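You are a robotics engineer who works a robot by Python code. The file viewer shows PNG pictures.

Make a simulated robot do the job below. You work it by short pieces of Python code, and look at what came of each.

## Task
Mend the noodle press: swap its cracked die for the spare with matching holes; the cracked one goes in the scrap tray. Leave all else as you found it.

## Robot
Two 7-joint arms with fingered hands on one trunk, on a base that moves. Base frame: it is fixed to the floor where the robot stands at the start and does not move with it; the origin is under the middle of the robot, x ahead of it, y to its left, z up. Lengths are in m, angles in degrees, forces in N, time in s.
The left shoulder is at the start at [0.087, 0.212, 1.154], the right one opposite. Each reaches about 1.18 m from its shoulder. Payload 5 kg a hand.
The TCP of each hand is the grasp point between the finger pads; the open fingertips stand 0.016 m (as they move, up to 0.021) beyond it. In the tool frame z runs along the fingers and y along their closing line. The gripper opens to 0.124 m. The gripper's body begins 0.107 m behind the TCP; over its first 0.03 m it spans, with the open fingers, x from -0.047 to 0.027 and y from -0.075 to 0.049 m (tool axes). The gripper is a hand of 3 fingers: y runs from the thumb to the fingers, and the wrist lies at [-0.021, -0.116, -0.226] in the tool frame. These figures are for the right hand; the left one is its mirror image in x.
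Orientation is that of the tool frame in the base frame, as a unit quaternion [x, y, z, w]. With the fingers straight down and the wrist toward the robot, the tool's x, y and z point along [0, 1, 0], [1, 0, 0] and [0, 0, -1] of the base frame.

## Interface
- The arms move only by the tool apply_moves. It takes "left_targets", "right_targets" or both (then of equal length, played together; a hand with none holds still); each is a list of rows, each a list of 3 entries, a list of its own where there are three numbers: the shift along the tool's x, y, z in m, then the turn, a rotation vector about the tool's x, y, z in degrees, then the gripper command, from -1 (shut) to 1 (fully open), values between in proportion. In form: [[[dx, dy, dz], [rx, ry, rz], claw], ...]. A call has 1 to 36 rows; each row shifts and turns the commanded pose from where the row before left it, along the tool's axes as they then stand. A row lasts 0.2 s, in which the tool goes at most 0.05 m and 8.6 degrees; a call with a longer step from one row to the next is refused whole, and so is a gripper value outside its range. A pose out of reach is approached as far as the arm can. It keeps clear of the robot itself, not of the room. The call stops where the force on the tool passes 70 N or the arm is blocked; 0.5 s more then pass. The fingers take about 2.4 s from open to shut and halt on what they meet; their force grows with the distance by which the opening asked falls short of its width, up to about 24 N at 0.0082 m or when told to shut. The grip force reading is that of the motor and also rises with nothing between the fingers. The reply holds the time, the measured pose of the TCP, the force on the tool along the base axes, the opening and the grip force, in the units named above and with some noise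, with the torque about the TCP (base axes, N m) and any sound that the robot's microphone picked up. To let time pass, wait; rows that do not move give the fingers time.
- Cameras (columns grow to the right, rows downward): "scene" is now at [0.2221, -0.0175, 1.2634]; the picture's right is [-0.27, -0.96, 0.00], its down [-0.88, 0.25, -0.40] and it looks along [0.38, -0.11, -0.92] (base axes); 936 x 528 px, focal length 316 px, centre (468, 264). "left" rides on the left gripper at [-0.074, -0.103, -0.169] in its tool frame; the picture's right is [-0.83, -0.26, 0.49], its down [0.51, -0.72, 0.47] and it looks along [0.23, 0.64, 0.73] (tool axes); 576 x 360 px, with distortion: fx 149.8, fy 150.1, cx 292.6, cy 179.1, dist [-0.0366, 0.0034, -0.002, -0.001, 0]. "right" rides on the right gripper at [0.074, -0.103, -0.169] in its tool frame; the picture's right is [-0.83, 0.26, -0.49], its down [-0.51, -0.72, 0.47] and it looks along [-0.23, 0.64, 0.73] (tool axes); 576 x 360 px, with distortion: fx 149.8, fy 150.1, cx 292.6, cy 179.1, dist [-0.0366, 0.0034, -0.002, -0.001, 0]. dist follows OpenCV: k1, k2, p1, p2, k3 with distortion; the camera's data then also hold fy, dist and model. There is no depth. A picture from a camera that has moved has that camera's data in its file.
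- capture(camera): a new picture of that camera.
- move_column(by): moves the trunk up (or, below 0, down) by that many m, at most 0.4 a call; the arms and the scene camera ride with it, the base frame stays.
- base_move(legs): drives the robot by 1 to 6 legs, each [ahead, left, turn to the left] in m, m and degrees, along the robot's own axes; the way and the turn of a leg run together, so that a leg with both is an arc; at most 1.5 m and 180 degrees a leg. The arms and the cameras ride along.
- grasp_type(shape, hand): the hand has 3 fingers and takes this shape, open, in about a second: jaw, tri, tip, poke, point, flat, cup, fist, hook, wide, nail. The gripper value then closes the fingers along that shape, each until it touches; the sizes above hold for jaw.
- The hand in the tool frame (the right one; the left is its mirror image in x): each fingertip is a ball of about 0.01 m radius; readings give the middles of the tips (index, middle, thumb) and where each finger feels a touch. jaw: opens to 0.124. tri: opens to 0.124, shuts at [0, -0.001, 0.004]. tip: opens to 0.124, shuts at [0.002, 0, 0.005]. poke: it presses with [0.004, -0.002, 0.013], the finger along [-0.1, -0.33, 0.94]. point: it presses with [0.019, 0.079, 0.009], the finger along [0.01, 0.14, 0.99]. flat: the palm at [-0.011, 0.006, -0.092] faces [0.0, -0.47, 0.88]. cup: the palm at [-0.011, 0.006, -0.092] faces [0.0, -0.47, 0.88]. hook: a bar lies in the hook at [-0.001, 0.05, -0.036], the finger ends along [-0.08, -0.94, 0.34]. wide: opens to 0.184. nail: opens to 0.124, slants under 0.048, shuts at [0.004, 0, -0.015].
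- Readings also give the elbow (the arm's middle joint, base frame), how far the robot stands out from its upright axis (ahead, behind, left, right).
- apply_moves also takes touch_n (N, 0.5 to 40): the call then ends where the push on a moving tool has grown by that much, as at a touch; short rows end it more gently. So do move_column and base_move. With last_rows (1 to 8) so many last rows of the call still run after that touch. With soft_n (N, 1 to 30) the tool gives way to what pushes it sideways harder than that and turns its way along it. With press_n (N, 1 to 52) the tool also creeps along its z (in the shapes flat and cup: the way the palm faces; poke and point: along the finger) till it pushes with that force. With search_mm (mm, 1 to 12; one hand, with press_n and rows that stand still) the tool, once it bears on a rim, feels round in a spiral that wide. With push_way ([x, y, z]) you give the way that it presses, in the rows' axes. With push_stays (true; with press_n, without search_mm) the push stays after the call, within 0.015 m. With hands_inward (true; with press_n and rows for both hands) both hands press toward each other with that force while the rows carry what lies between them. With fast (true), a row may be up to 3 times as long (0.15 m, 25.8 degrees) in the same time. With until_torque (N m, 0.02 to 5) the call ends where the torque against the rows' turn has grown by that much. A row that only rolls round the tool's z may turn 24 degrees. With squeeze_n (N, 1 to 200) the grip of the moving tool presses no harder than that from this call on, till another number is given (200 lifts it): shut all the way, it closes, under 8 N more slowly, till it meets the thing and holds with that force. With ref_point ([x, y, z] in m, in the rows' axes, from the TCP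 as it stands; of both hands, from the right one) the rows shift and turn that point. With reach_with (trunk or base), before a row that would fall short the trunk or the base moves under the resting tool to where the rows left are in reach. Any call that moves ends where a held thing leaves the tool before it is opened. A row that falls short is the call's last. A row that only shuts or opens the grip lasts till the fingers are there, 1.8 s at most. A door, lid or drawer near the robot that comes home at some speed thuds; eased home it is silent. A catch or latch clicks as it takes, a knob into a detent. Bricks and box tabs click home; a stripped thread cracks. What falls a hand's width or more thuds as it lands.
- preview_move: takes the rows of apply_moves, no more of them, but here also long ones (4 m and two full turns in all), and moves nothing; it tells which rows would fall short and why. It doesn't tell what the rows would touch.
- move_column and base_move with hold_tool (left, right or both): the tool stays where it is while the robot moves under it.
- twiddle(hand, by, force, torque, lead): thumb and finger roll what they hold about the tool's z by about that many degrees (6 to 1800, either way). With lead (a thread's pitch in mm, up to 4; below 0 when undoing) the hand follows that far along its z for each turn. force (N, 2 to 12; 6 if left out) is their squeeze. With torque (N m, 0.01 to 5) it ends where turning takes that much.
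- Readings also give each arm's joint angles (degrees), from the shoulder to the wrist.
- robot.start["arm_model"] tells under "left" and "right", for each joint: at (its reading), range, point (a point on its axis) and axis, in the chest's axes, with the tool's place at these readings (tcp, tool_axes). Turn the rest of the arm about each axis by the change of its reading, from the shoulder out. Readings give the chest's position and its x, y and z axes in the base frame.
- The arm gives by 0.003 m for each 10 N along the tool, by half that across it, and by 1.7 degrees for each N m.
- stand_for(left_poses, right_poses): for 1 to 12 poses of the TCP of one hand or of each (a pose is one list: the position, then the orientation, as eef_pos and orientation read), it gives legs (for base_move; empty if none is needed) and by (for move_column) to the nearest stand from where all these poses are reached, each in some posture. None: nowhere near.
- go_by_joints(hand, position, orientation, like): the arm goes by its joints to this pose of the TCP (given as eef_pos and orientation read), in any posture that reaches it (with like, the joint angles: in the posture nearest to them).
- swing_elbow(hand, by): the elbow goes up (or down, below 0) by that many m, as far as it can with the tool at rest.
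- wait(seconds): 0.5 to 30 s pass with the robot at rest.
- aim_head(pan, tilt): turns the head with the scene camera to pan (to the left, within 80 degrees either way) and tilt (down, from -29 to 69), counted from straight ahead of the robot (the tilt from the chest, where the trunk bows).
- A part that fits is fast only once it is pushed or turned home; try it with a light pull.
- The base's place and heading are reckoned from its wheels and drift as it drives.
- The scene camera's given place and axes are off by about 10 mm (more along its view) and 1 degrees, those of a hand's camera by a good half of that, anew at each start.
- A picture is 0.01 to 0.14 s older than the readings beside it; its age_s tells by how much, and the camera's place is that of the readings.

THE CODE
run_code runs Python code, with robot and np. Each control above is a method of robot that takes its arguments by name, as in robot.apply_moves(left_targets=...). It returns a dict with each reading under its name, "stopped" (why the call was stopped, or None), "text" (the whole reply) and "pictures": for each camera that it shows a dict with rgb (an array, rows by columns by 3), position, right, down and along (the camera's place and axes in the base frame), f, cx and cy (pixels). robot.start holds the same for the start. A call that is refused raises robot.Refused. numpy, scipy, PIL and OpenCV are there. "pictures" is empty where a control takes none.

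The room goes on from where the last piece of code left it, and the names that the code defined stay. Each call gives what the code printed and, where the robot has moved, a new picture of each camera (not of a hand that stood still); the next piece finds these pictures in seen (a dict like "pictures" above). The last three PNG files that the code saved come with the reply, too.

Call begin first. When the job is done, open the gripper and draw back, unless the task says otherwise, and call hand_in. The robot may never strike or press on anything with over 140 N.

Request:
begin()

```text
The code runs in /workdir/runs/start0.
time: 0.0
left_eef_pos: [0.7368, 0.3462, 1.0143]
left_orientation: [0.707, 0.708, 0.0, 0.0]
left_ft_force: [0.7, -0.5, 0.0]
left_wrist_torque: [-0.01, 0.0, -0.01]
left_opening: 0.1236
left_gripper_force: 0.0
left_shape: jaw
left_fingertips: [[-0.0098, 0.0708, 0.0043], [0.0158, 0.0695, 0.005], [-0.0005, -0.072, 0.0027]]
left_joint angles: [74.6, 30.7, -1.9, 113.9, 34.1, -114.2, 14.8]
left_elbow: [0.3866, 0.4532, 0.8741]
right_eef_pos: [0.592, -0.2881, 1.0733]
right_orientation: [0.707, 0.707, -0.001, 0.0]
right_ft_force: [0.0, -0.4, 0.1]
right_wrist_torque: [0.0, -0.03, -0.02]
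right_opening: 0.1239
right_gripper_force: 0.0
right_shape: jaw
right_fingertips: [[0.0089, 0.0712, 0.0037], [-0.0161, 0.0713, 0.0056], [0.0, -0.0719, 0.0017]]
right_joint angles: [81.1, 51.7, -14.4, 134.0, 61.2, -115.0, 46.4]
right_elbow: [0.3342, -0.5845, 0.9775]
trunk travel left (down, up): [-0.347, 0.216]
robot x, y, heading: [0.0033, 0.0029, 0.1]
stands out: [0.832, 0.285, 0.541, 0.678]
chest position: [0.0708, 0.0006, 1.1652]
chest axes: [[0.8415, 0.0, -0.5403], [0.0, 1.0, 0.0], [0.5403, 0.0, 0.8415]]
head pan, tilt: [-15.8, 66.7]
at 0 s; pictures: scene, right, left
```

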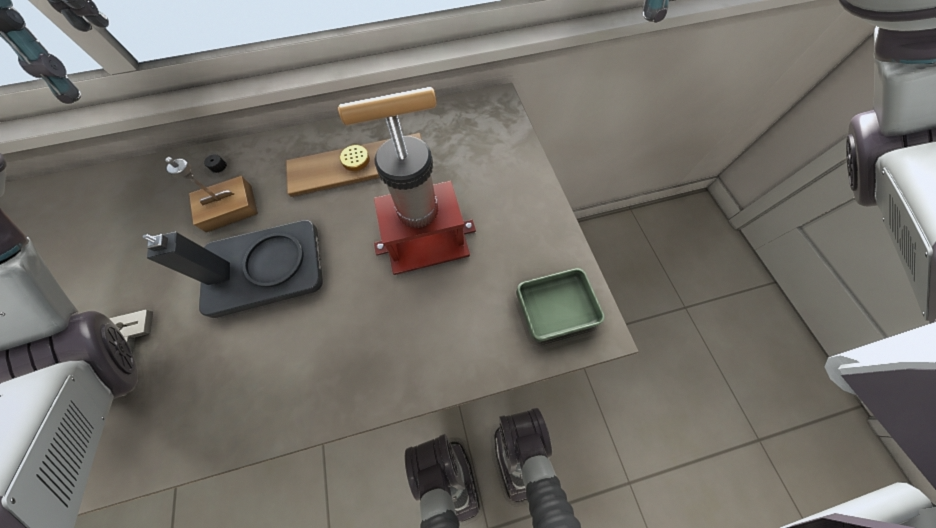

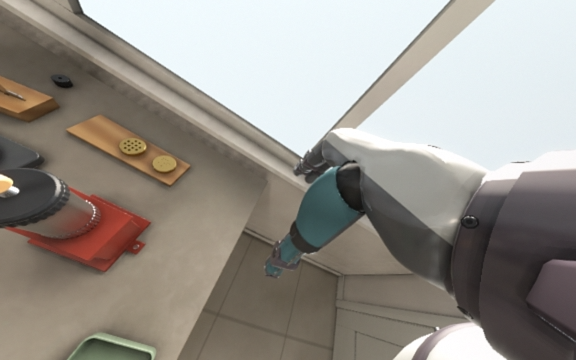

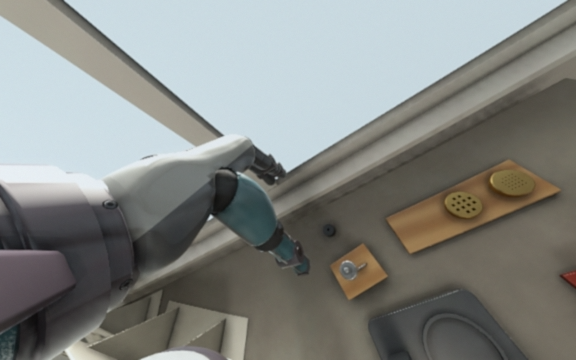

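```python
import numpy as np, cv2
from PIL import Image
s=robot.start
print(s.keys())
for k,v in s['pictures'].items():
    print(k,{a:b for a,b in v.items() if a!='rgb'})
print(s['arm_model'])
def crop(p,x0,y0,x1,y1,name,sc=4):
    im=p['rgb'][y0:y1,x0:x1]
    Image.fromarray(im).resize((int((x1-x0)*sc),int((y1-y0)*sc)),Image.BICUBIC).save(name)
crop(s['pictures']['scene'],270,70,520,290,'a.png',4)
crop(s['pictures']['right'],0,90,220,300,'b.png',4)
crop(s['pictures']['scene'],90,130,340,350,'c.png',4)
```

```text
dict_keys(['stopped', 'text', 'time', 'left_eef_pos', 'left_orientation', 'left_ft_force', 'left_wrist_torque', 'left_opening', 'left_gripper_force', 'left_shape', 'left_fingertips', 'left_joint angles', 'left_elbow', 'right_eef_pos', 'right_orientation', 'right_ft_force', 'right_wrist_torque', 'right_opening', 'right_gripper_force', 'right_shape', 'right_fingertips', 'right_joint angles', 'right_elbow', 'trunk travel left (down, up)', 'robot x, y, heading', 'stands out', 'chest position', 'chest axes', 'head pan, tilt', 'pictures', 'arm_model'])
scene {'position': array([ 0.2221, -0.0175,  1.2634]), 'right': array([-0.2718, -0.9624,  0.    ]), 'down': array([-0.8837,  0.2495, -0.396 ]), 'along': array([ 0.3811, -0.1076, -0.9183]), 'f': 316.3, 'cx': 468.0, 'cy': 264.0, 'age_s': 0.027}
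right {'position': array([ 0.4898, -0.2136,  1.2431]), 'right': array([ 0.262 , -0.8304,  0.4918]), 'down': array([-0.7228, -0.5065, -0.4701]), 'along': array([ 0.6394, -0.2323, -0.733 ]), 'f': 149.8, 'cx': 292.6, 'cy': 179.1, 'fy': 150.1, 'dist': array([-0.0366,  0.0034, -0.002 , -0.001 ,  0.    ]), 'model': 'radial', 'age_s': 0.023}
left {'position': array([0.6332, 0.2729, 1.1833]), 'right': array([-0.261 , -0.8306, -0.492 ]), 'down': array([-0.7221,  0.5062, -0.4715]), 'along': array([ 0.6406,  0.2322, -0.7319]), 'f': 149.8, 'cx': 292.6, 'cy': 179.1, 'fy': 150.1, 'dist': array([-0.0366,  0.0034, -0.002 , -0.001 ,  0.    ]), 'model': 'radial', 'age_s': 0.03}
{'left': {'at': [74.57, 30.68, -1.95, 113.87, 34.07, -114.15, 14.84], 'range': [[-66.0, 170.0], [-23.0, 147.0], [-147.0, 147.0], [2.0, 144.0], [-164.0, 164.0], [-115.0, 115.0], [-172.0, 172.0]], 'point': [[0.02, 0.1279, 0.0], [0.02, 0.2117, 0.0], [0.139, 0.285, -0.0328], [0.4267, 0.4548, -0.075], [0.4472, 0.4382, 0.0684], [0.424, 0.3682, 0.3595], [0.4756, 0.3682, 0.3403]], 'axis': [[0.0, -1.0, 0.0], [0.266, 0.0, 0.964], [-0.829, -0.5103, 0.2288], [0.4826, -0.8595, -0.1684], [0.077, 0.2332, -0.9694], [-0.089, -0.9668, -0.2396], [-0.9376, 0.0001, 0.3476]], 'slides': [False, False, False, False, False, False, False], 'tcp': [0.6432, 0.3468, 0.2321], 'tool_axes': [[-0.0001, 1.0, -0.0005], [0.8419, 0.0003, 0.5396], [0.5396, -0.0004, -0.8419]]}, 'right': {'at': [81.14, 51.69, -14.36, 133.99, 61.23, -115.04, 46.36], 'range': [[-66.0, 170.0], [-23.0, 147.0], [-147.0, 147.0], [2.0, 144.0], [-164.0, 164.0], [-115.0, 115.0], [-172.0, 172.0]], 'point': [[0.02, -0.128, 0.0], [0.02, -0.2117, 0.0], [0.1079, -0.3244, -0.0137], [0.3253, -0.5816, -0.0124], [0.3242, -0.5054, 0.1119], [0.2702, -0.3086, 0.3322], [0.3218, -0.3086, 0.3131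]], 'axis': [[0.0, -1.0, 0.0], [-0.154, 0.0, -0.9881], [0.6125, -0.7847, -0.0955], [-0.7129, -0.6005, 0.3621], [-0.1797, 0.6556, 0.7334], [0.251, -0.6903, 0.6785], [0.9378, -0.0001, -0.3471]], 'slides': [False, False, False, False, False, False, False], 'tcp': [0.4895, -0.2872, 0.2049], 'tool_axes': [[0.0002, 1.0, 0.0003], [0.8416, -0.0003, 0.5401], [0.5401, 0.0001, -0.8416]]}}
at 0 s; pictures: a.png, b.png, c.png
```

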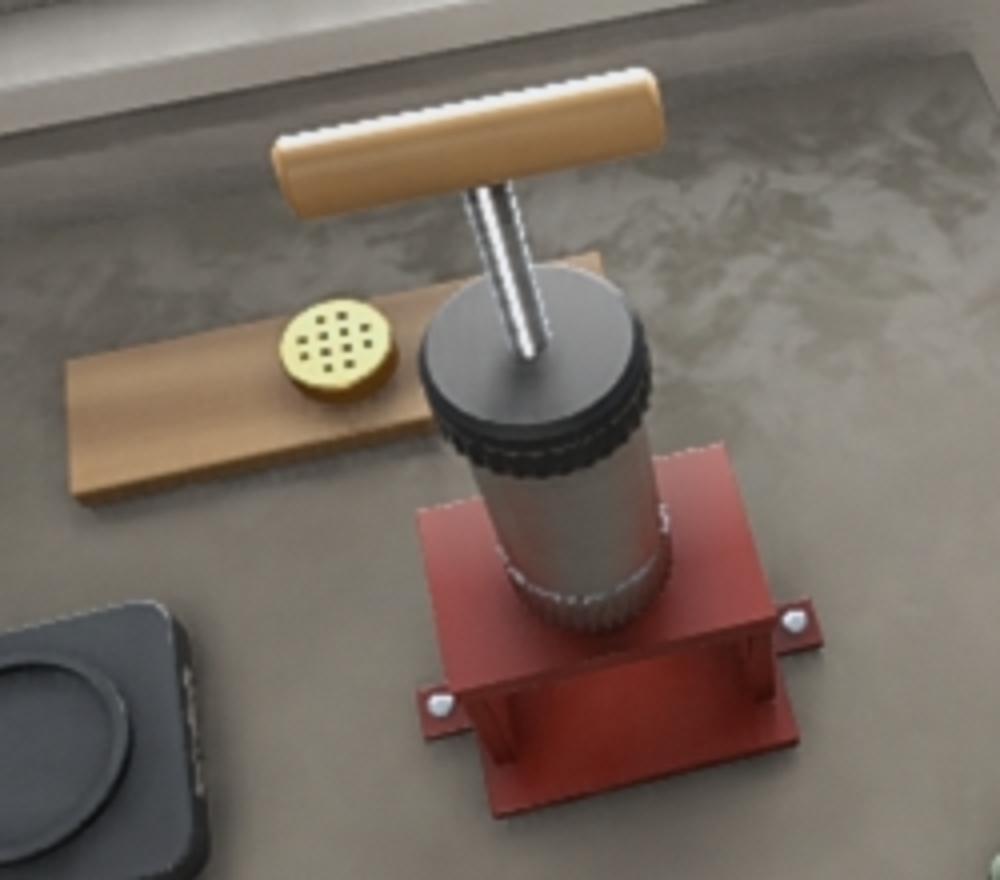

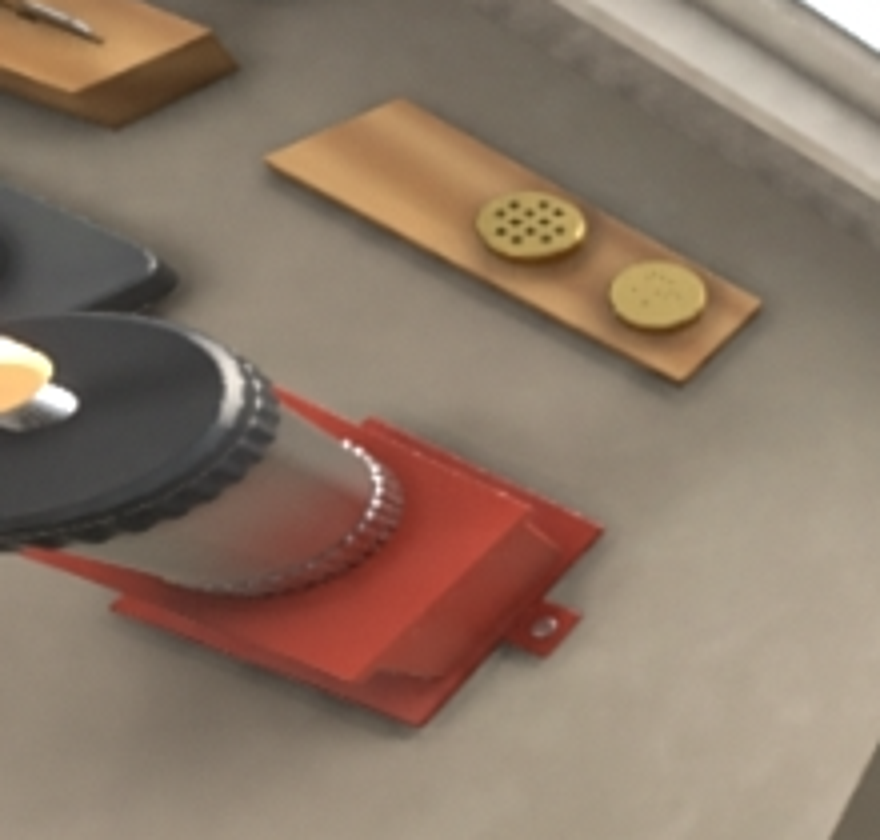

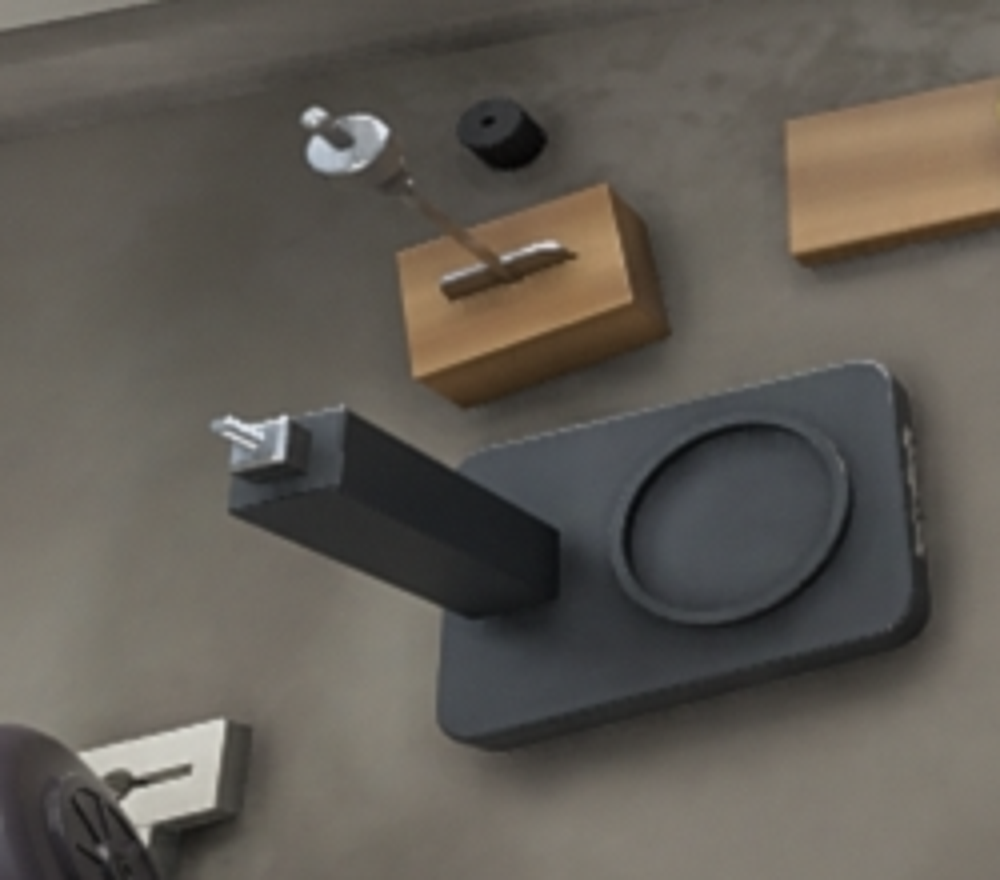

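```python
from scipy.spatial.transform import Rotation as R
def ray(p,u,v):
    if 'dist' in p:
        K=np.array([[p['f'],0,p['cx']],[0,p['fy'],p['cy']],[0,0,1]])
        x,y=cv2.undistortPointsIter(np.array([[[u,v]]],float),K,np.array(p['dist']),None,None,(3,100,1e-9))[0,0]
    else:
        x=(u-p['cx'])/p['f'];y=(v-p['cy'])/p['f']
    d=x*np.array(p['right'])+y*np.array(p['down'])+np.array(p['along'])
    return np.array(p['position']),d/np.linalg.norm(d)
def proj(p,P):
    P=np.atleast_2d(P)-p['position']
    c=np.stack([P@p['right'],P@p['down'],P@p['along']],1)
    if 'dist' in p:
        K=np.array([[p['f'],0,p['cx']],[0,p['fy'],p['cy']],[0,0,1]])
        return cv2.projectPoints(c,np.zeros(3),np.zeros(3),K,np.array(p['dist']))[0][:,0]
    return np.stack([p['cx']+p['f']*c[:,0]/c[:,2],p['cy']+p['f']*c[:,1]/c[:,2]],1)
def tri(*obs):
    A=np.zeros((3,3));b=np.zeros(3);rs=[]
    for p,u,v in obs:
        o,d=ray(p,u,v);M=np.eye(3)-np.outer(d,d);A+=M;b+=M@o;rs.append((o,M))
    X=np.linalg.solve(A,b)
    return X.round(4),[round(float(np.linalg.norm(M@(X-o))),4) for o,M in rs]
def onz(p,u,v,z):
    o,d=ray(p,u,v);return (o+d*(z-o[2])/d[2]).round(4)
P0=s['pictures'];S,Rr,L=P0['scene'],P0['right'],P0['left']
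print('die big',tri((S,354,156),(Rr,132.5,146),(L,463,204)))
print('die small',tri((Rr,164.5,163),(L,511,182)))
print('board corner far-left',tri((S,287,160),(Rr,100,115),(L,386,217)))
print('board corner near-left',tri((S,288,193),(Rr,66,130),(L,409,253)))
print('bolt right',tri((S,468.5,225),(Rr,136,246.5)))
print('rod base',tri((S,402.5,157),(Rr,16,191)))
print('stand top near right',tri((S,464,222),(Rr,88,260)))
print('stand top far right',tri((S,450.5,181),(Rr,133,217)))
print('knob',tri((S,213,160),(Rr,61,78),(L,329,230)))
print('table corner',tri((S,512,82),(Rr,268,180)))
```

```text
die big (array([0.686 , 0.0839, 0.7984]), [0.0098, 0.007, 0.0047])
die small (array([0.6853, 0.0052, 0.8001]), [0.001, 0.001])
board corner far-left (array([0.7279, 0.2127, 0.7833]), [0.0094, 0.0077, 0.0054])
board corner near-left (array([0.6494, 0.216 , 0.7805]), [0.0093, 0.0064, 0.0049])
bolt right (array([ 0.4894, -0.0883,  0.7966]), [0.006, 0.006])
rod base (array([ 0.4929, -0.0116,  0.9804]), [0.005, 0.005])
stand top near right (array([ 0.4512, -0.0714,  0.875 ]), [0.0052, 0.0052])
stand top far right (array([ 0.5279, -0.0716,  0.8725]), [0.0051, 0.0051])
knob (array([0.7599, 0.3461, 0.7904]), [0.0097, 0.0054, 0.005])
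table corner (array([ 0.8057, -0.2731,  0.7974]), [0.0083, 0.0083])
at 0 s; pictures: none, as the robot has not moved
```

```python
r=robot.aim_head(pan=35,tilt=50)
p=robot.capture(camera='scene')['pictures']['scene'];Image.fromarray(p['rgb']).save('a.png');S1=p
r=robot.aim_head(pan=0,tilt=50)
print(r['text'])
```

```text
time: 3.0
left_eef_pos: [0.7368, 0.3462, 1.0143]
left_orientation: [0.707, 0.708, 0.0, 0.0]
left_ft_force: [0.1, 0.5, -0.1]
left_wrist_torque: [-0.03, 0.0, 0.01]
left_opening: 0.1236
left_gripper_force: 0.1
left_shape: jaw
left_fingertips: [[-0.0098, 0.0708, 0.0043], [0.0158, 0.0695, 0.005], [-0.0005, -0.072, 0.0027]]
left_joint angles: [74.6, 30.7, -1.9, 113.9, 34.1, -114.2, 14.8]
left_elbow: [0.3866, 0.4532, 0.8741]
right_eef_pos: [0.592, -0.2881, 1.0734]
right_orientation: [0.707, 0.707, -0.001, 0.0]
right_ft_force: [0.2, 0.9, -0.7]
right_wrist_torque: [0.04, -0.01, 0.01]
right_opening: 0.1234
right_gripper_force: 0.1
right_shape: jaw
right_fingertips: [[0.0089, 0.0712, 0.0037], [-0.0161, 0.0713, 0.0056], [0.0, -0.0719, 0.0017]]
right_joint angles: [81.1, 51.7, -14.4, 134.0, 61.2, -115.0, 46.4]
right_elbow: [0.3342, -0.5845, 0.9775]
trunk travel left (down, up): [-0.347, 0.216]
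robot x, y, heading: [0.0033, 0.0029, 0.1]
stands out: [0.832, 0.285, 0.541, 0.678]
chest position: [0.0708, 0.0006, 1.1652]
chest axes: [[0.8415, 0.0, -0.5403], [0.0, 1.0, 0.0], [0.5403, 0.0, 0.8415]]
head pan, tilt: [0.1, 50.0]
at 3 s; pictures: scene, a.png
```

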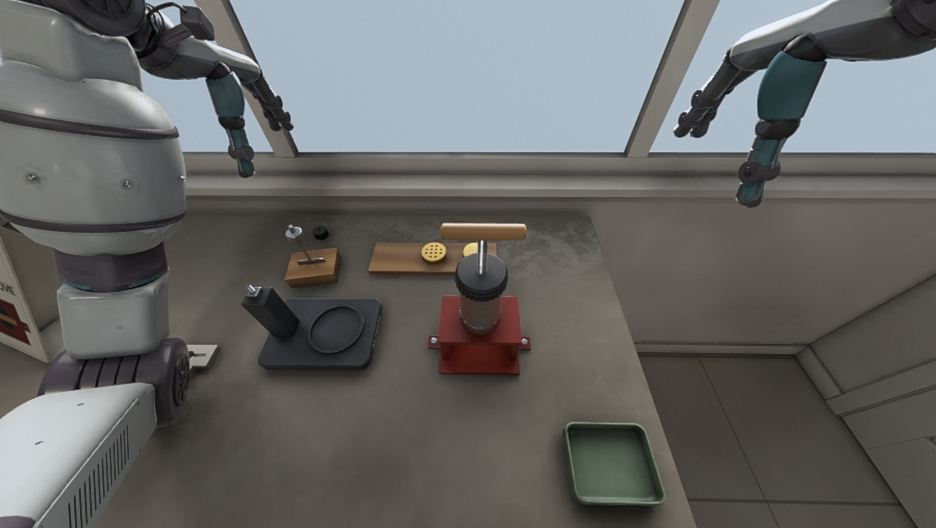

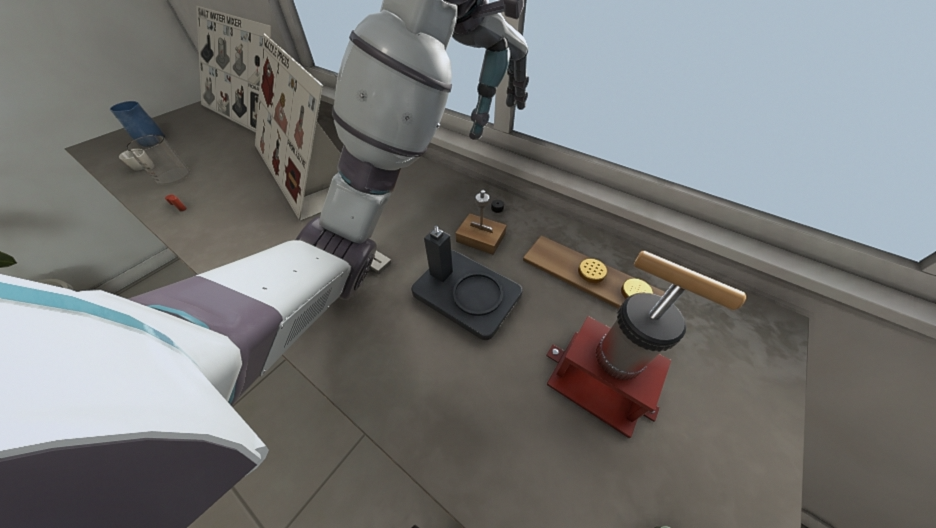

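```python
S2=seen['scene']
r=robot.aim_head(pan=62,tilt=25)
p=robot.capture(camera='scene')['pictures']['scene'];S3=p
print({a:b for a,b in p.items() if a!='rgb'})
crop(S1,180,0,340,230,'a.png',5)
crop(S2,400,200,560,390,'b.png',5)
```

```text
{'position': array([0.2097, 0.0934, 1.3283]), 'right': array([ 0.8826, -0.4702,  0.    ]), 'down': array([-0.1988, -0.3731, -0.9063]), 'along': array([ 0.4261,  0.7998, -0.4227]), 'f': 316.3, 'cx': 468.0, 'cy': 264.0, 'age_s': 0.034}
at 5 s; pictures: scene, a.png, b.png
```

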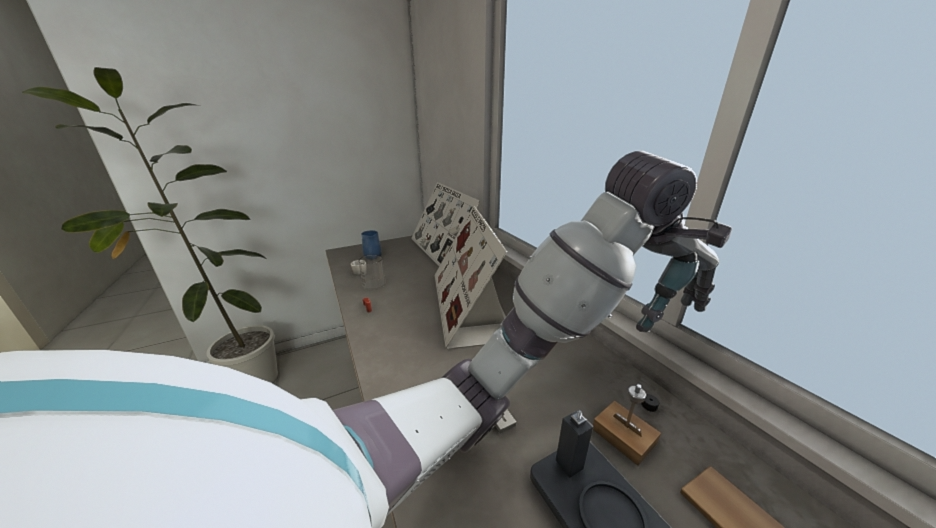

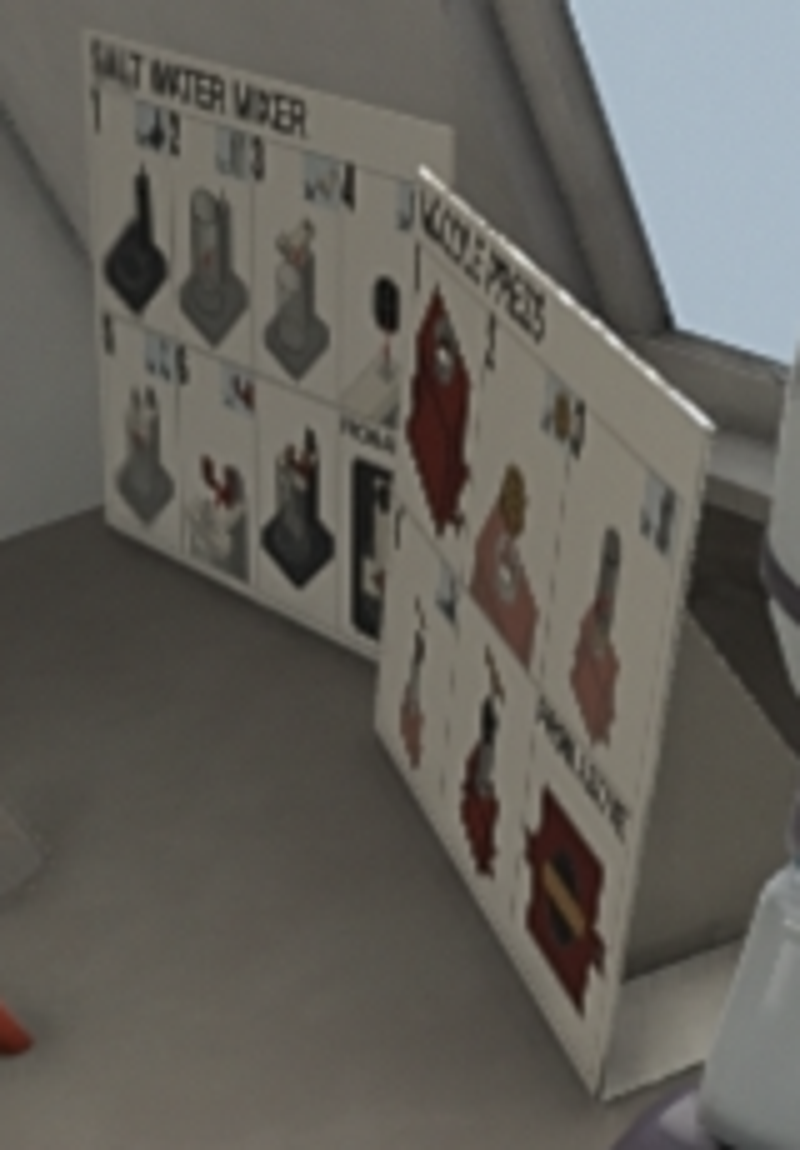

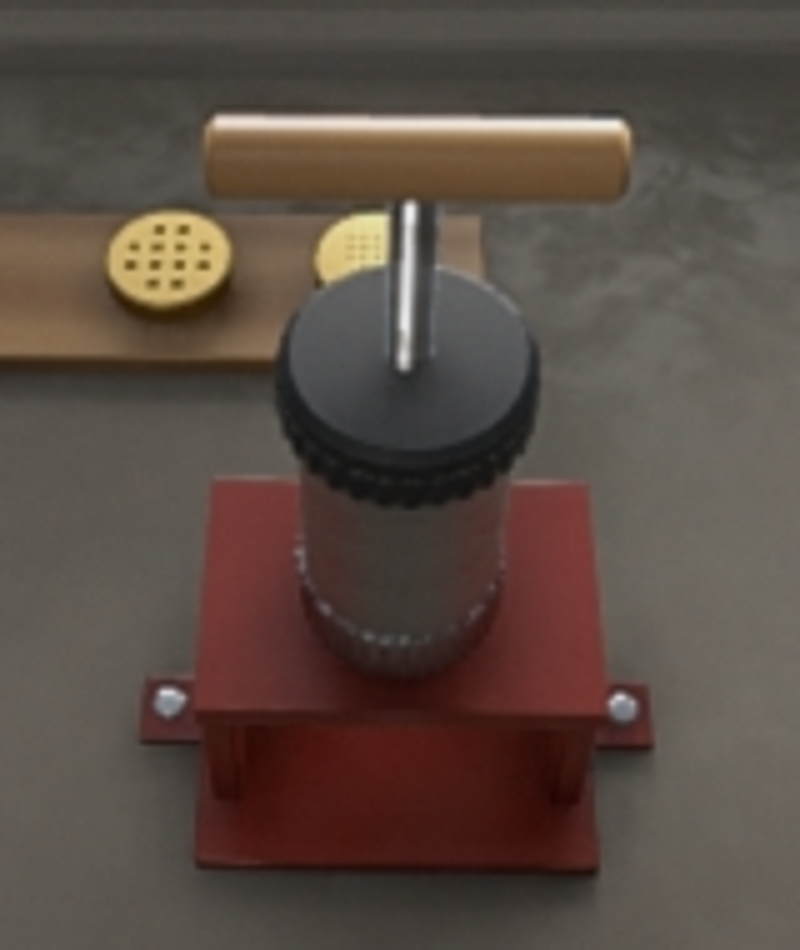

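```python
print('top right',tri((S1,322,86),(S3,505,248)))
print('top left',tri((S1,264,33),(S3,472,204)))
print('bot right',tri((S1,300,220),(S3,447,348)))
print('bot left',tri((S1,255,146),(S3,435,276)))
for (u,v) in [(300,220),(255,146),(105/5+180,520/5),(66,149),(175,203),(165,175),(150,135),(380,265)]:
    print(u,v,onz(S1,u,v,0.78))
for (u,v) in [(447,348),(435,276),(326,250),(367,305),(385,455)]:
    print(u,v,onz(S3,u,v,0.78))
print(onz(S,637,351,0.78),onz(S,325,442,0.78),onz(S,512,82,.78))
```

```text
top right (array([0.663 , 0.74  , 1.0065]), [0.0043, 0.0043])
top left (array([0.8197, 1.2072, 1.0038]), [0.0023, 0.0023])
bot right (array([0.4643, 0.6919, 0.784 ]), [0.0033, 0.0033])
bot left (array([0.5864, 1.0648, 0.794 ]), [0.004, 0.004])
300 220 [0.4625 0.6946 0.78  ]
255 146 [0.5915 1.0888 0.78  ]
201.0 104.0 [0.6448 1.5162 0.78  ]
66 149 [0.2575 1.5376 0.78  ]
175 203 [0.3236 1.0026 0.78  ]
165 175 [0.365 1.151 0.78 ]
150 135 [0.4391 1.4227 0.78  ]
380 265 [0.4713 0.4404 0.78  ]
447 348 [0.4698 0.6984 0.78  ]
435 276 [0.6013 1.0947 0.78  ]
326 250 [0.2651 1.5658 0.78  ]
367 305 [0.33   1.0085 0.78  ]
385 455 [0.2518 0.4879 0.78  ]
[ 0.2187 -0.2778  0.78  ] [0.2249 0.1807 0.78  ] [ 0.8185 -0.2871  0.78  ]
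at 5 s; pictures: none, as the robot has not moved
```

```python
last=dict(r)
grip={'left':1.0,'right':1.0}
def upd(r):
    global last
    if 'left_eef_pos' in r: last=r
    return r
def pose(h):
    return np.array(last[h+'_eef_pos']),R.from_quat(last[h+'_orientation'])
cmd={h:pose(h) for h in ('left','right')}
def sync(h): cmd[h]=pose(h)
def rows_to(p0,R0,p1,R1,g,step=0.04,ang=7.5,n=None):
    rv=(R0.inv()*R1).as_rotvec()
    if n is None: n=int(max(1,np.ceil(np.linalg.norm(p1-p0)/step),np.ceil(np.degrees(np.linalg.norm(rv))/ang)))
    rows=[];Rc=R0
    for i in range(n):
        rows.append([Rc.inv().apply((p1-p0)/n).tolist(),np.degrees(rv/n).tolist(),float(g)])
        Rc=Rc*R.from_rotvec(rv/n)
    return rows
def brief(r,h):
    print('t',r['time'],'stop',r['stopped'],'| pos',r[h+'_eef_pos'],'q',r[h+'_orientation'],'F',r[h+'_ft_force'],'T',r[h+'_wrist_torque'],'open',r[h+'_opening'],'gf',r[h+'_gripper_force'],'elb',r[h+'_elbow'],'J',r[h+'_joint angles'])
    ks=set(s.keys())
    ex={k:v for k,v in r.items() if k not in ks}
    if ex: print('   extra',ex)
    ls=[l for l in r['text'].split('\n') if l.split(':')[0] not in r]
    if ls: print('   ',ls)
def move(h,p=None,Rt=None,g=None,step=0.04,ang=7.5,n=None,quiet=False,**kw):
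    p0,R0=pose(h)
    p1=p0 if p is None else np.array(p,float); R1=R0 if Rt is None else Rt
    if g is not None: grip[h]=g
    rows=rows_to(p0,R0,p1,R1,grip[h],step,ang,n)
    for i in range(0,len(rows),36):
        r=upd(robot.apply_moves(**{h+'_targets':rows[i:i+36]},**kw))
        if r['stopped']: break
    if not quiet: brief(r,h)
    return r
def prev(h,p,Rt):
    p0,R0=pose(h)
    r=robot.preview_move(**{h+'_targets':rows_to(p0,R0,np.array(p,float),Rt,grip[h],0.06,12)})
    print(r['text']);return r
DOWN=R.from_matrix(np.array([[0,1,0],[1,0,0],[0,0,-1]]).T)
def Rz(a): return R.from_euler('z',a,degrees=True)
def Ry(a): return R.from_euler('y',a,degrees=True)
def Rx(a): return R.from_euler('x',a,degrees=True)
def cap(c):
    return robot.capture(camera=c)['pictures'][c]
prev('left',[0.55,0.5,1.2],DOWN)
prev('left',[0.40,1.0,1.15],Rz(20)*DOWN)
```

```text
every row is in reach
left fingertips at the last pose, as now bent (base frame): [[0.621, 0.492, 1.195], [0.621, 0.517, 1.194], [0.478, 0.501, 1.197]]
every row is in reach
left fingertips at the last pose, as now bent (base frame): [[0.471, 1.017, 1.144], [0.462, 1.04, 1.143], [0.333, 0.977, 1.146]]
at 5 s; pictures: scene
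```

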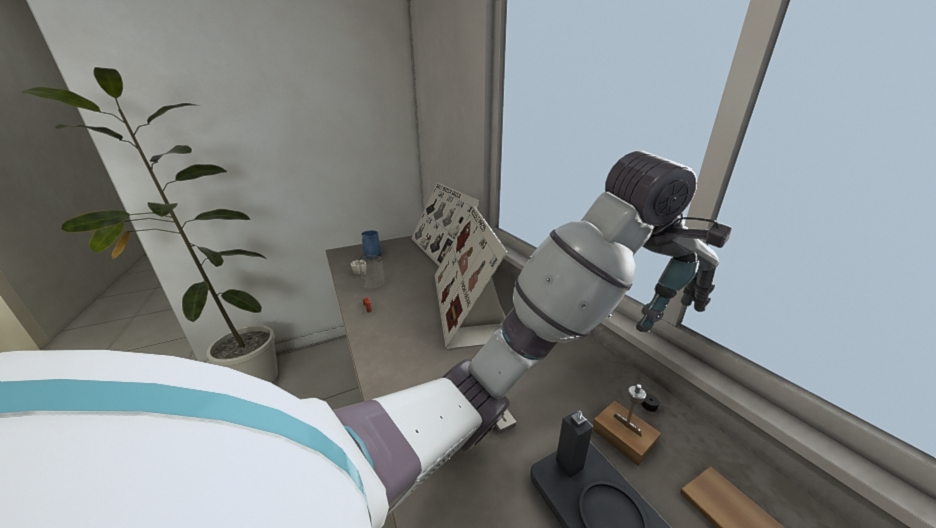

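```python
r=upd(robot.move_column(by=0.18)); brief(r,'left'); print(r['chest position'],r['chest axes'])
r=move('left',[0.55,0.6,1.25],DOWN)
r=move('left',[0.42,0.9,1.22],Rz(20)*DOWN)
```

```text
t 7.5 stop None | pos [0.738, 0.3471, 1.1917] q [0.708, 0.706, -0.002, 0.001] F [1.1, -0.5, 0.6] T [0.0, 0.02, 0.0] open 0.1236 gf 0.1 elb [0.3448, 0.4746, 1.0879] J [60.5, 33.6, -8.7, 105.9, 36.2, -106.6, 16.7]
[0.0167, 0.001, 1.3484] [[0.9654, 0.0, -0.2607], [0.0, 1.0, 0.0], [0.2607, 0.0001, 0.9654]]
t 9.7 stop None | pos [0.5474, 0.6001, 1.2519] q [0.705, 0.709, 0.001, 0.001] F [0.7, 0.4, -0.3] T [0.0, 0.01, 0.04] open 0.1236 gf 0.0 elb [0.1189, 0.6501, 1.1642] J [31.3, 64.0, 25.0, 110.3, 67.7, -99.9, 8.3]
   extra {"left joints allow a turn about the tool's z of": [100.0, -60.0]}
t 12.1 stop None | pos [0.4207, 0.8996, 1.2218] q [0.577, 0.817, 0.001, -0.002] F [-0.2, 0.1, -1.1] T [0.02, 0.02, 0.0] open 0.1236 gf 0.0 elb [0.058, 0.652, 1.1581] J [15.8, 63.6, 54.5, 84.8, 55.6, -98.5, -13.5]
   extra {"left joints allow a turn about the tool's z of": [70.0, -90.0]}
at 12 s; pictures: scene, right, left
```

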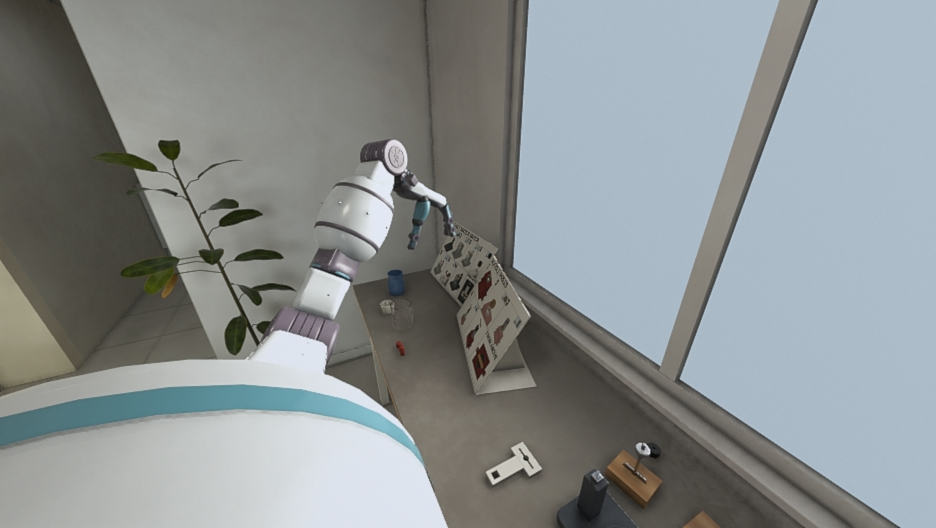

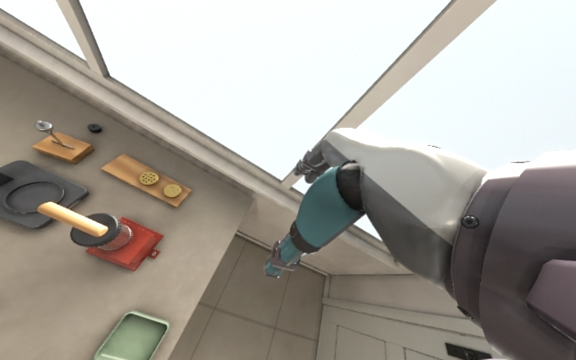

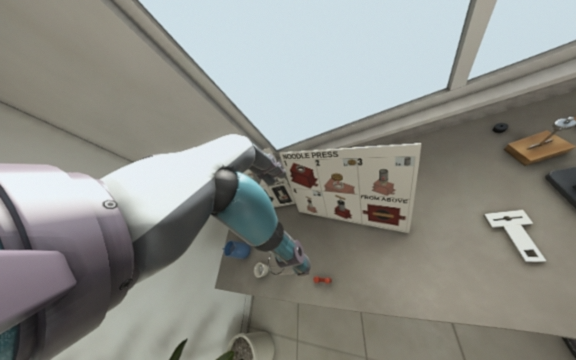

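```python
S4=seen['scene'];L1=seen['left']
print('TR',tri((S1,322,86),(S3,505,248),(S4,530,318),(L1,421,143)))
print('TL',tri((S1,264,33),(S3,472,204),(S4,494,254),(L1,279,152)))
print('BR',tri((S1,300,220),(S3,447,348),(S4,475,394),(L1,409,232)))
print('BL',tri((S1,255,146),(S3,435,276),(S4,457,317),(L1,299,211)))
```

```text
TR (array([0.6104, 0.6594, 1.038 ]), [0.0016, 0.01, 0.0083, 0.0069])
TL (array([0.7499, 1.07  , 1.0392]), [0.0037, 0.0062, 0.0094, 0.0056])
BR (array([0.4697, 0.7089, 0.769 ]), [0.002, 0.0049, 0.0048, 0.0074])
BL (array([0.6078, 1.1215, 0.7617]), [0.005, 0.0053, 0.0098, 0.007])
at 12 s; pictures: none, as the robot has not moved
```

```python
CAMP={'left':np.array([-0.074,-0.103,-0.169]),'right':np.array([0.074,-0.103,-0.169])}
def minrot(a,b):
    a=a/np.linalg.norm(a);b=b/np.linalg.norm(b);c=np.cross(a,b)
    return R.from_rotvec(c/np.linalg.norm(c)*np.arccos(a@b))
def viewpose(h,C,T,d,R0):
    C=np.array(C,float);T=np.array(T,float)
    Rt=minrot(R0.apply(d),T-C)*R0
    return C-Rt.apply(CAMP[h]),Rt
cc=np.array([.61,.89,.90]);nn=np.array([-.83,.28,.48])
pv,Rv=viewpose('left',cc+0.29*np.array([-.72,.1,.69]),cc,np.array([-0.39,0.68,0.62]),Rz(0)*DOWN)
print(pv,Rv.as_matrix().round(2))
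for t in [[0,.091,.015],[0.03,.091,.015],[-0.03,.091,.015],[0,-.083,.015],[0.021,-.116,-.226]]:
    w=pv+Rv.apply(t);print(w.round(3),((w-cc)@nn).round(3))
_=prev('left',pv,Rv)
```

```text
[0.4786084  1.04632522 0.9502927 ] [[-0.21  0.98 -0.05]
 [ 0.96  0.21  0.2 ]
 [ 0.21 -0.   -0.98]]
[0.567 1.069 0.936] 0.103
[0.561 1.098 0.942] 0.119
[0.573 1.04  0.929] 0.087
[0.397 1.032 0.936] 0.234
[0.371 0.995 1.176] 0.36
every row is in reach
left fingertips at the last pose, as now bent (base frame): [[0.549, 1.054, 0.945], [0.544, 1.078, 0.949], [0.407, 1.031, 0.949]]
at 12 s; pictures: scene
```

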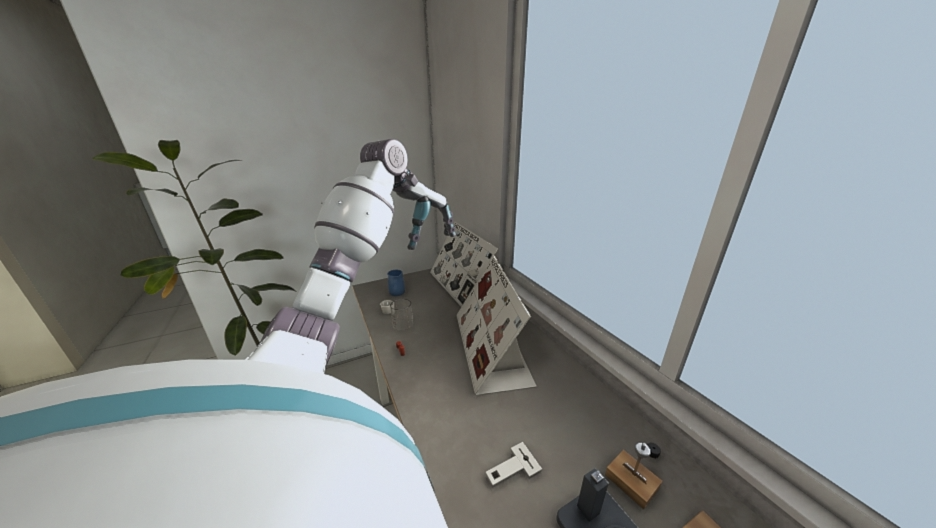

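```python
r=move('left',pv+[0,0,0.1],Rv)
r=move('left',pv,Rv,step=0.025)
def rect(p,O,ex,ey,W,H):
    u,v=np.meshgrid(np.arange(W)/W,np.arange(H)/H)
    P=np.array(O)+u.reshape(-1,1)*np.array(ex)+v.reshape(-1,1)*np.array(ey)
    uv=proj(p,P).reshape(H,W,2).astype(np.float32)
    return cv2.remap(p['rgb'],uv[...,0],uv[...,1],cv2.INTER_CUBIC)
def multi(c,n=5):
    ps=[cap(c) for i in range(n)]
    p=dict(ps[-1]);p['rgb']=np.mean([q['rgb'] for q in ps],0).round().astype(np.uint8);return p
L2=multi('left')
TL=np.array([.75,1.07,1.04]);ex=np.array([-.14,-.41,0]);ey=np.array([-.14,.05,-.27])
Image.fromarray(rect(L2,TL-0.05*ex-0.05*ey,1.1*ex,1.1*ey,1400,1000)).save('a.png')
```

```text
t 13.8 stop None | pos [0.4777, 1.047, 1.0518] q [0.621, 0.777, 0.062, -0.081] F [0.3, -0.3, 0.5] T [-0.01, 0.05, 0.02] open 0.1236 gf 0.0 elb [0.1021, 0.6563, 1.1812] J [27.7, 66.5, 30.4, 52.5, 56.5, -69.8, -40.1]
   extra {"left joints allow a turn about the tool's z of": [30.0, -140.0]}
t 15.2 stop None | pos [0.4783, 1.046, 0.9507] q [0.62, 0.777, 0.069, -0.083] F [0.5, -0.1, 0.0] T [0.07, 0.02, 0.01] open 0.1236 gf 0.1 elb [0.1062, 0.6379, 1.1386] J [26.6, 61.1, 30.0, 48.3, 55.7, -62.0, -44.5]
   extra {"left joints allow a turn about the tool's z of": [20.0, -140.0]}
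at 15 s; pictures: scene, left, a.png
```

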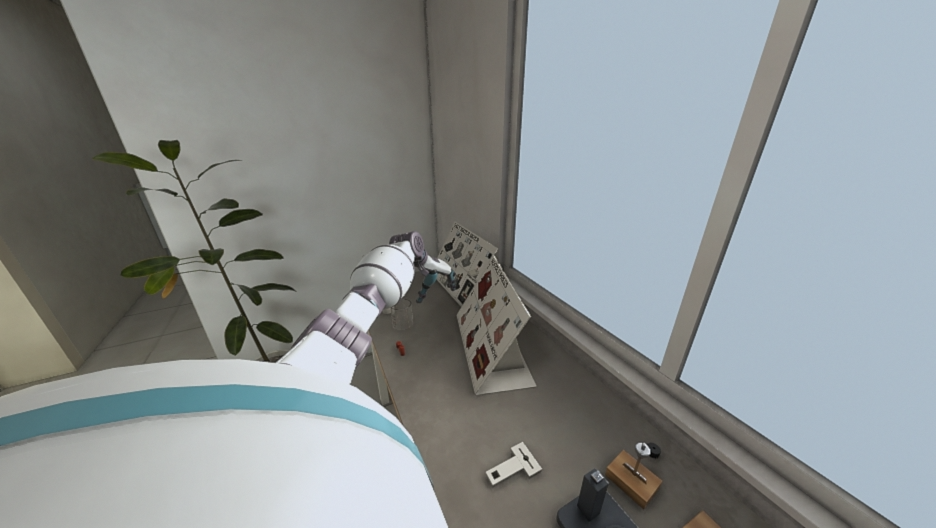

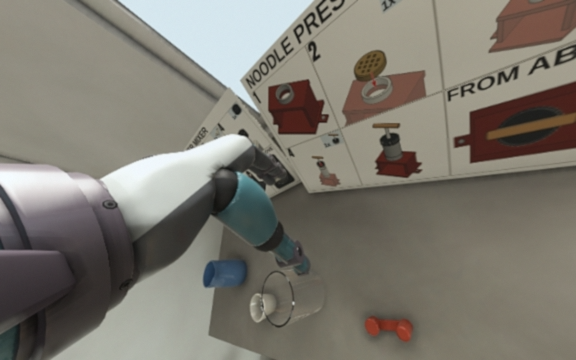

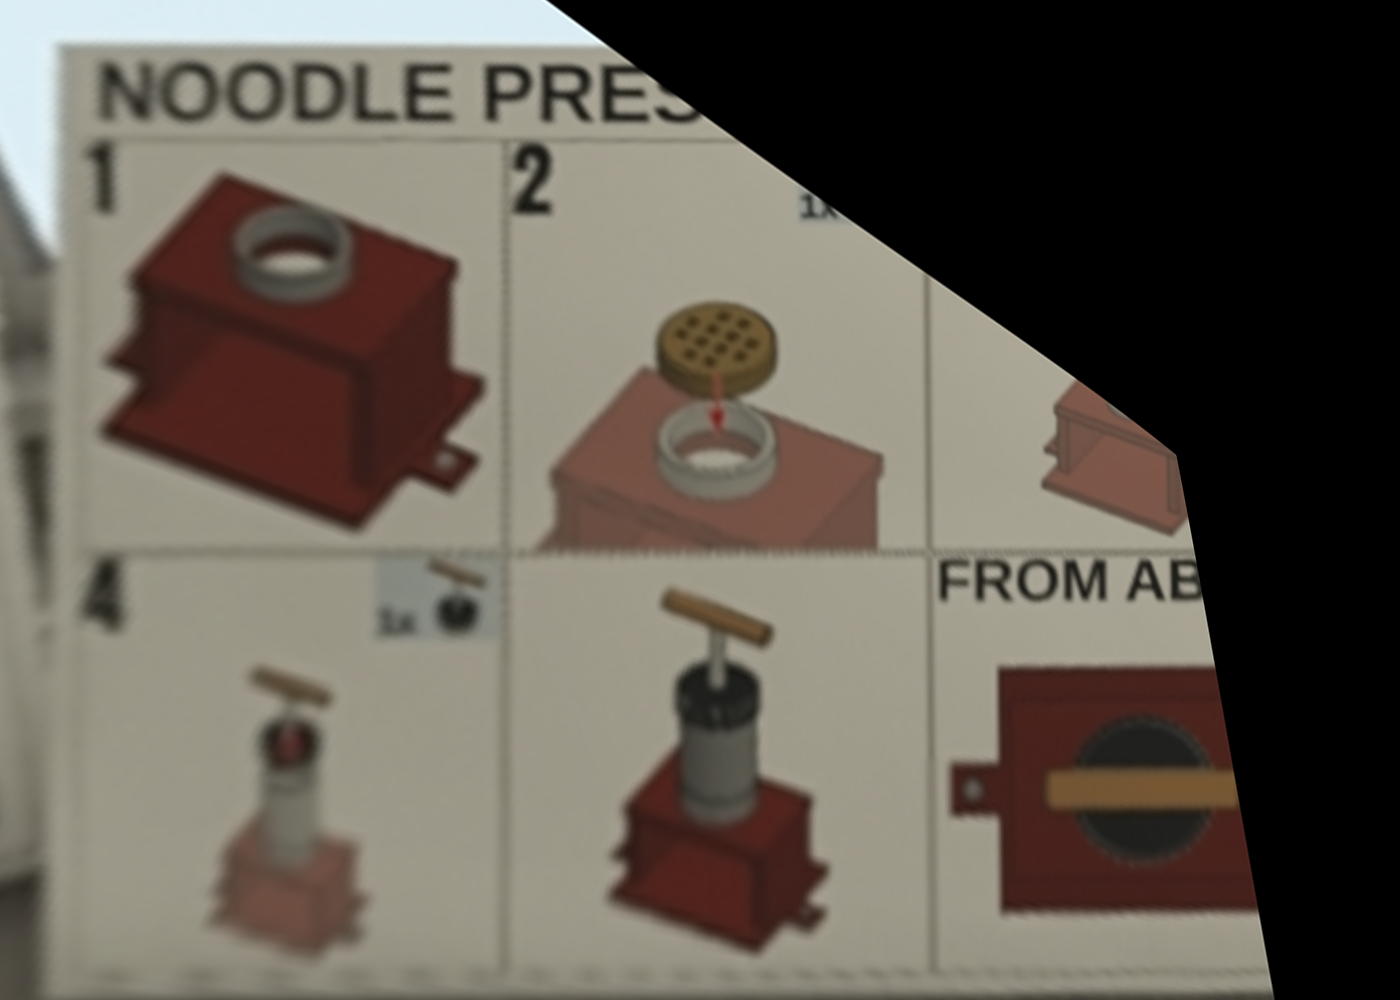

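```python
w=np.array([.32,.95,0]);uu=np.array([.455,-.162,.877])
r=move('left',pv-0.17*w+0.10*uu+0.0*nn,Rv,step=0.03)
L3=multi('left')
Image.fromarray(rect(L3,TL-0.05*ex-0.05*ey,1.1*ex,1.1*ey,1400,1000)).save('a.png')
```

```text
t 17.2 stop None | pos [0.4673, 0.8692, 1.0362] q [0.623, 0.775, 0.069, -0.081] F [0.2, -0.2, -0.8] T [-0.01, 0.01, -0.03] open 0.1236 gf 0.0 elb [0.0137, 0.6097, 1.0734] J [5.5, 53.0, 45.4, 91.7, 48.5, -78.7, -19.2]
   extra {"left joints allow a turn about the tool's z of": [160.0, -230.0]}
at 17 s; pictures: scene, left, a.png
```

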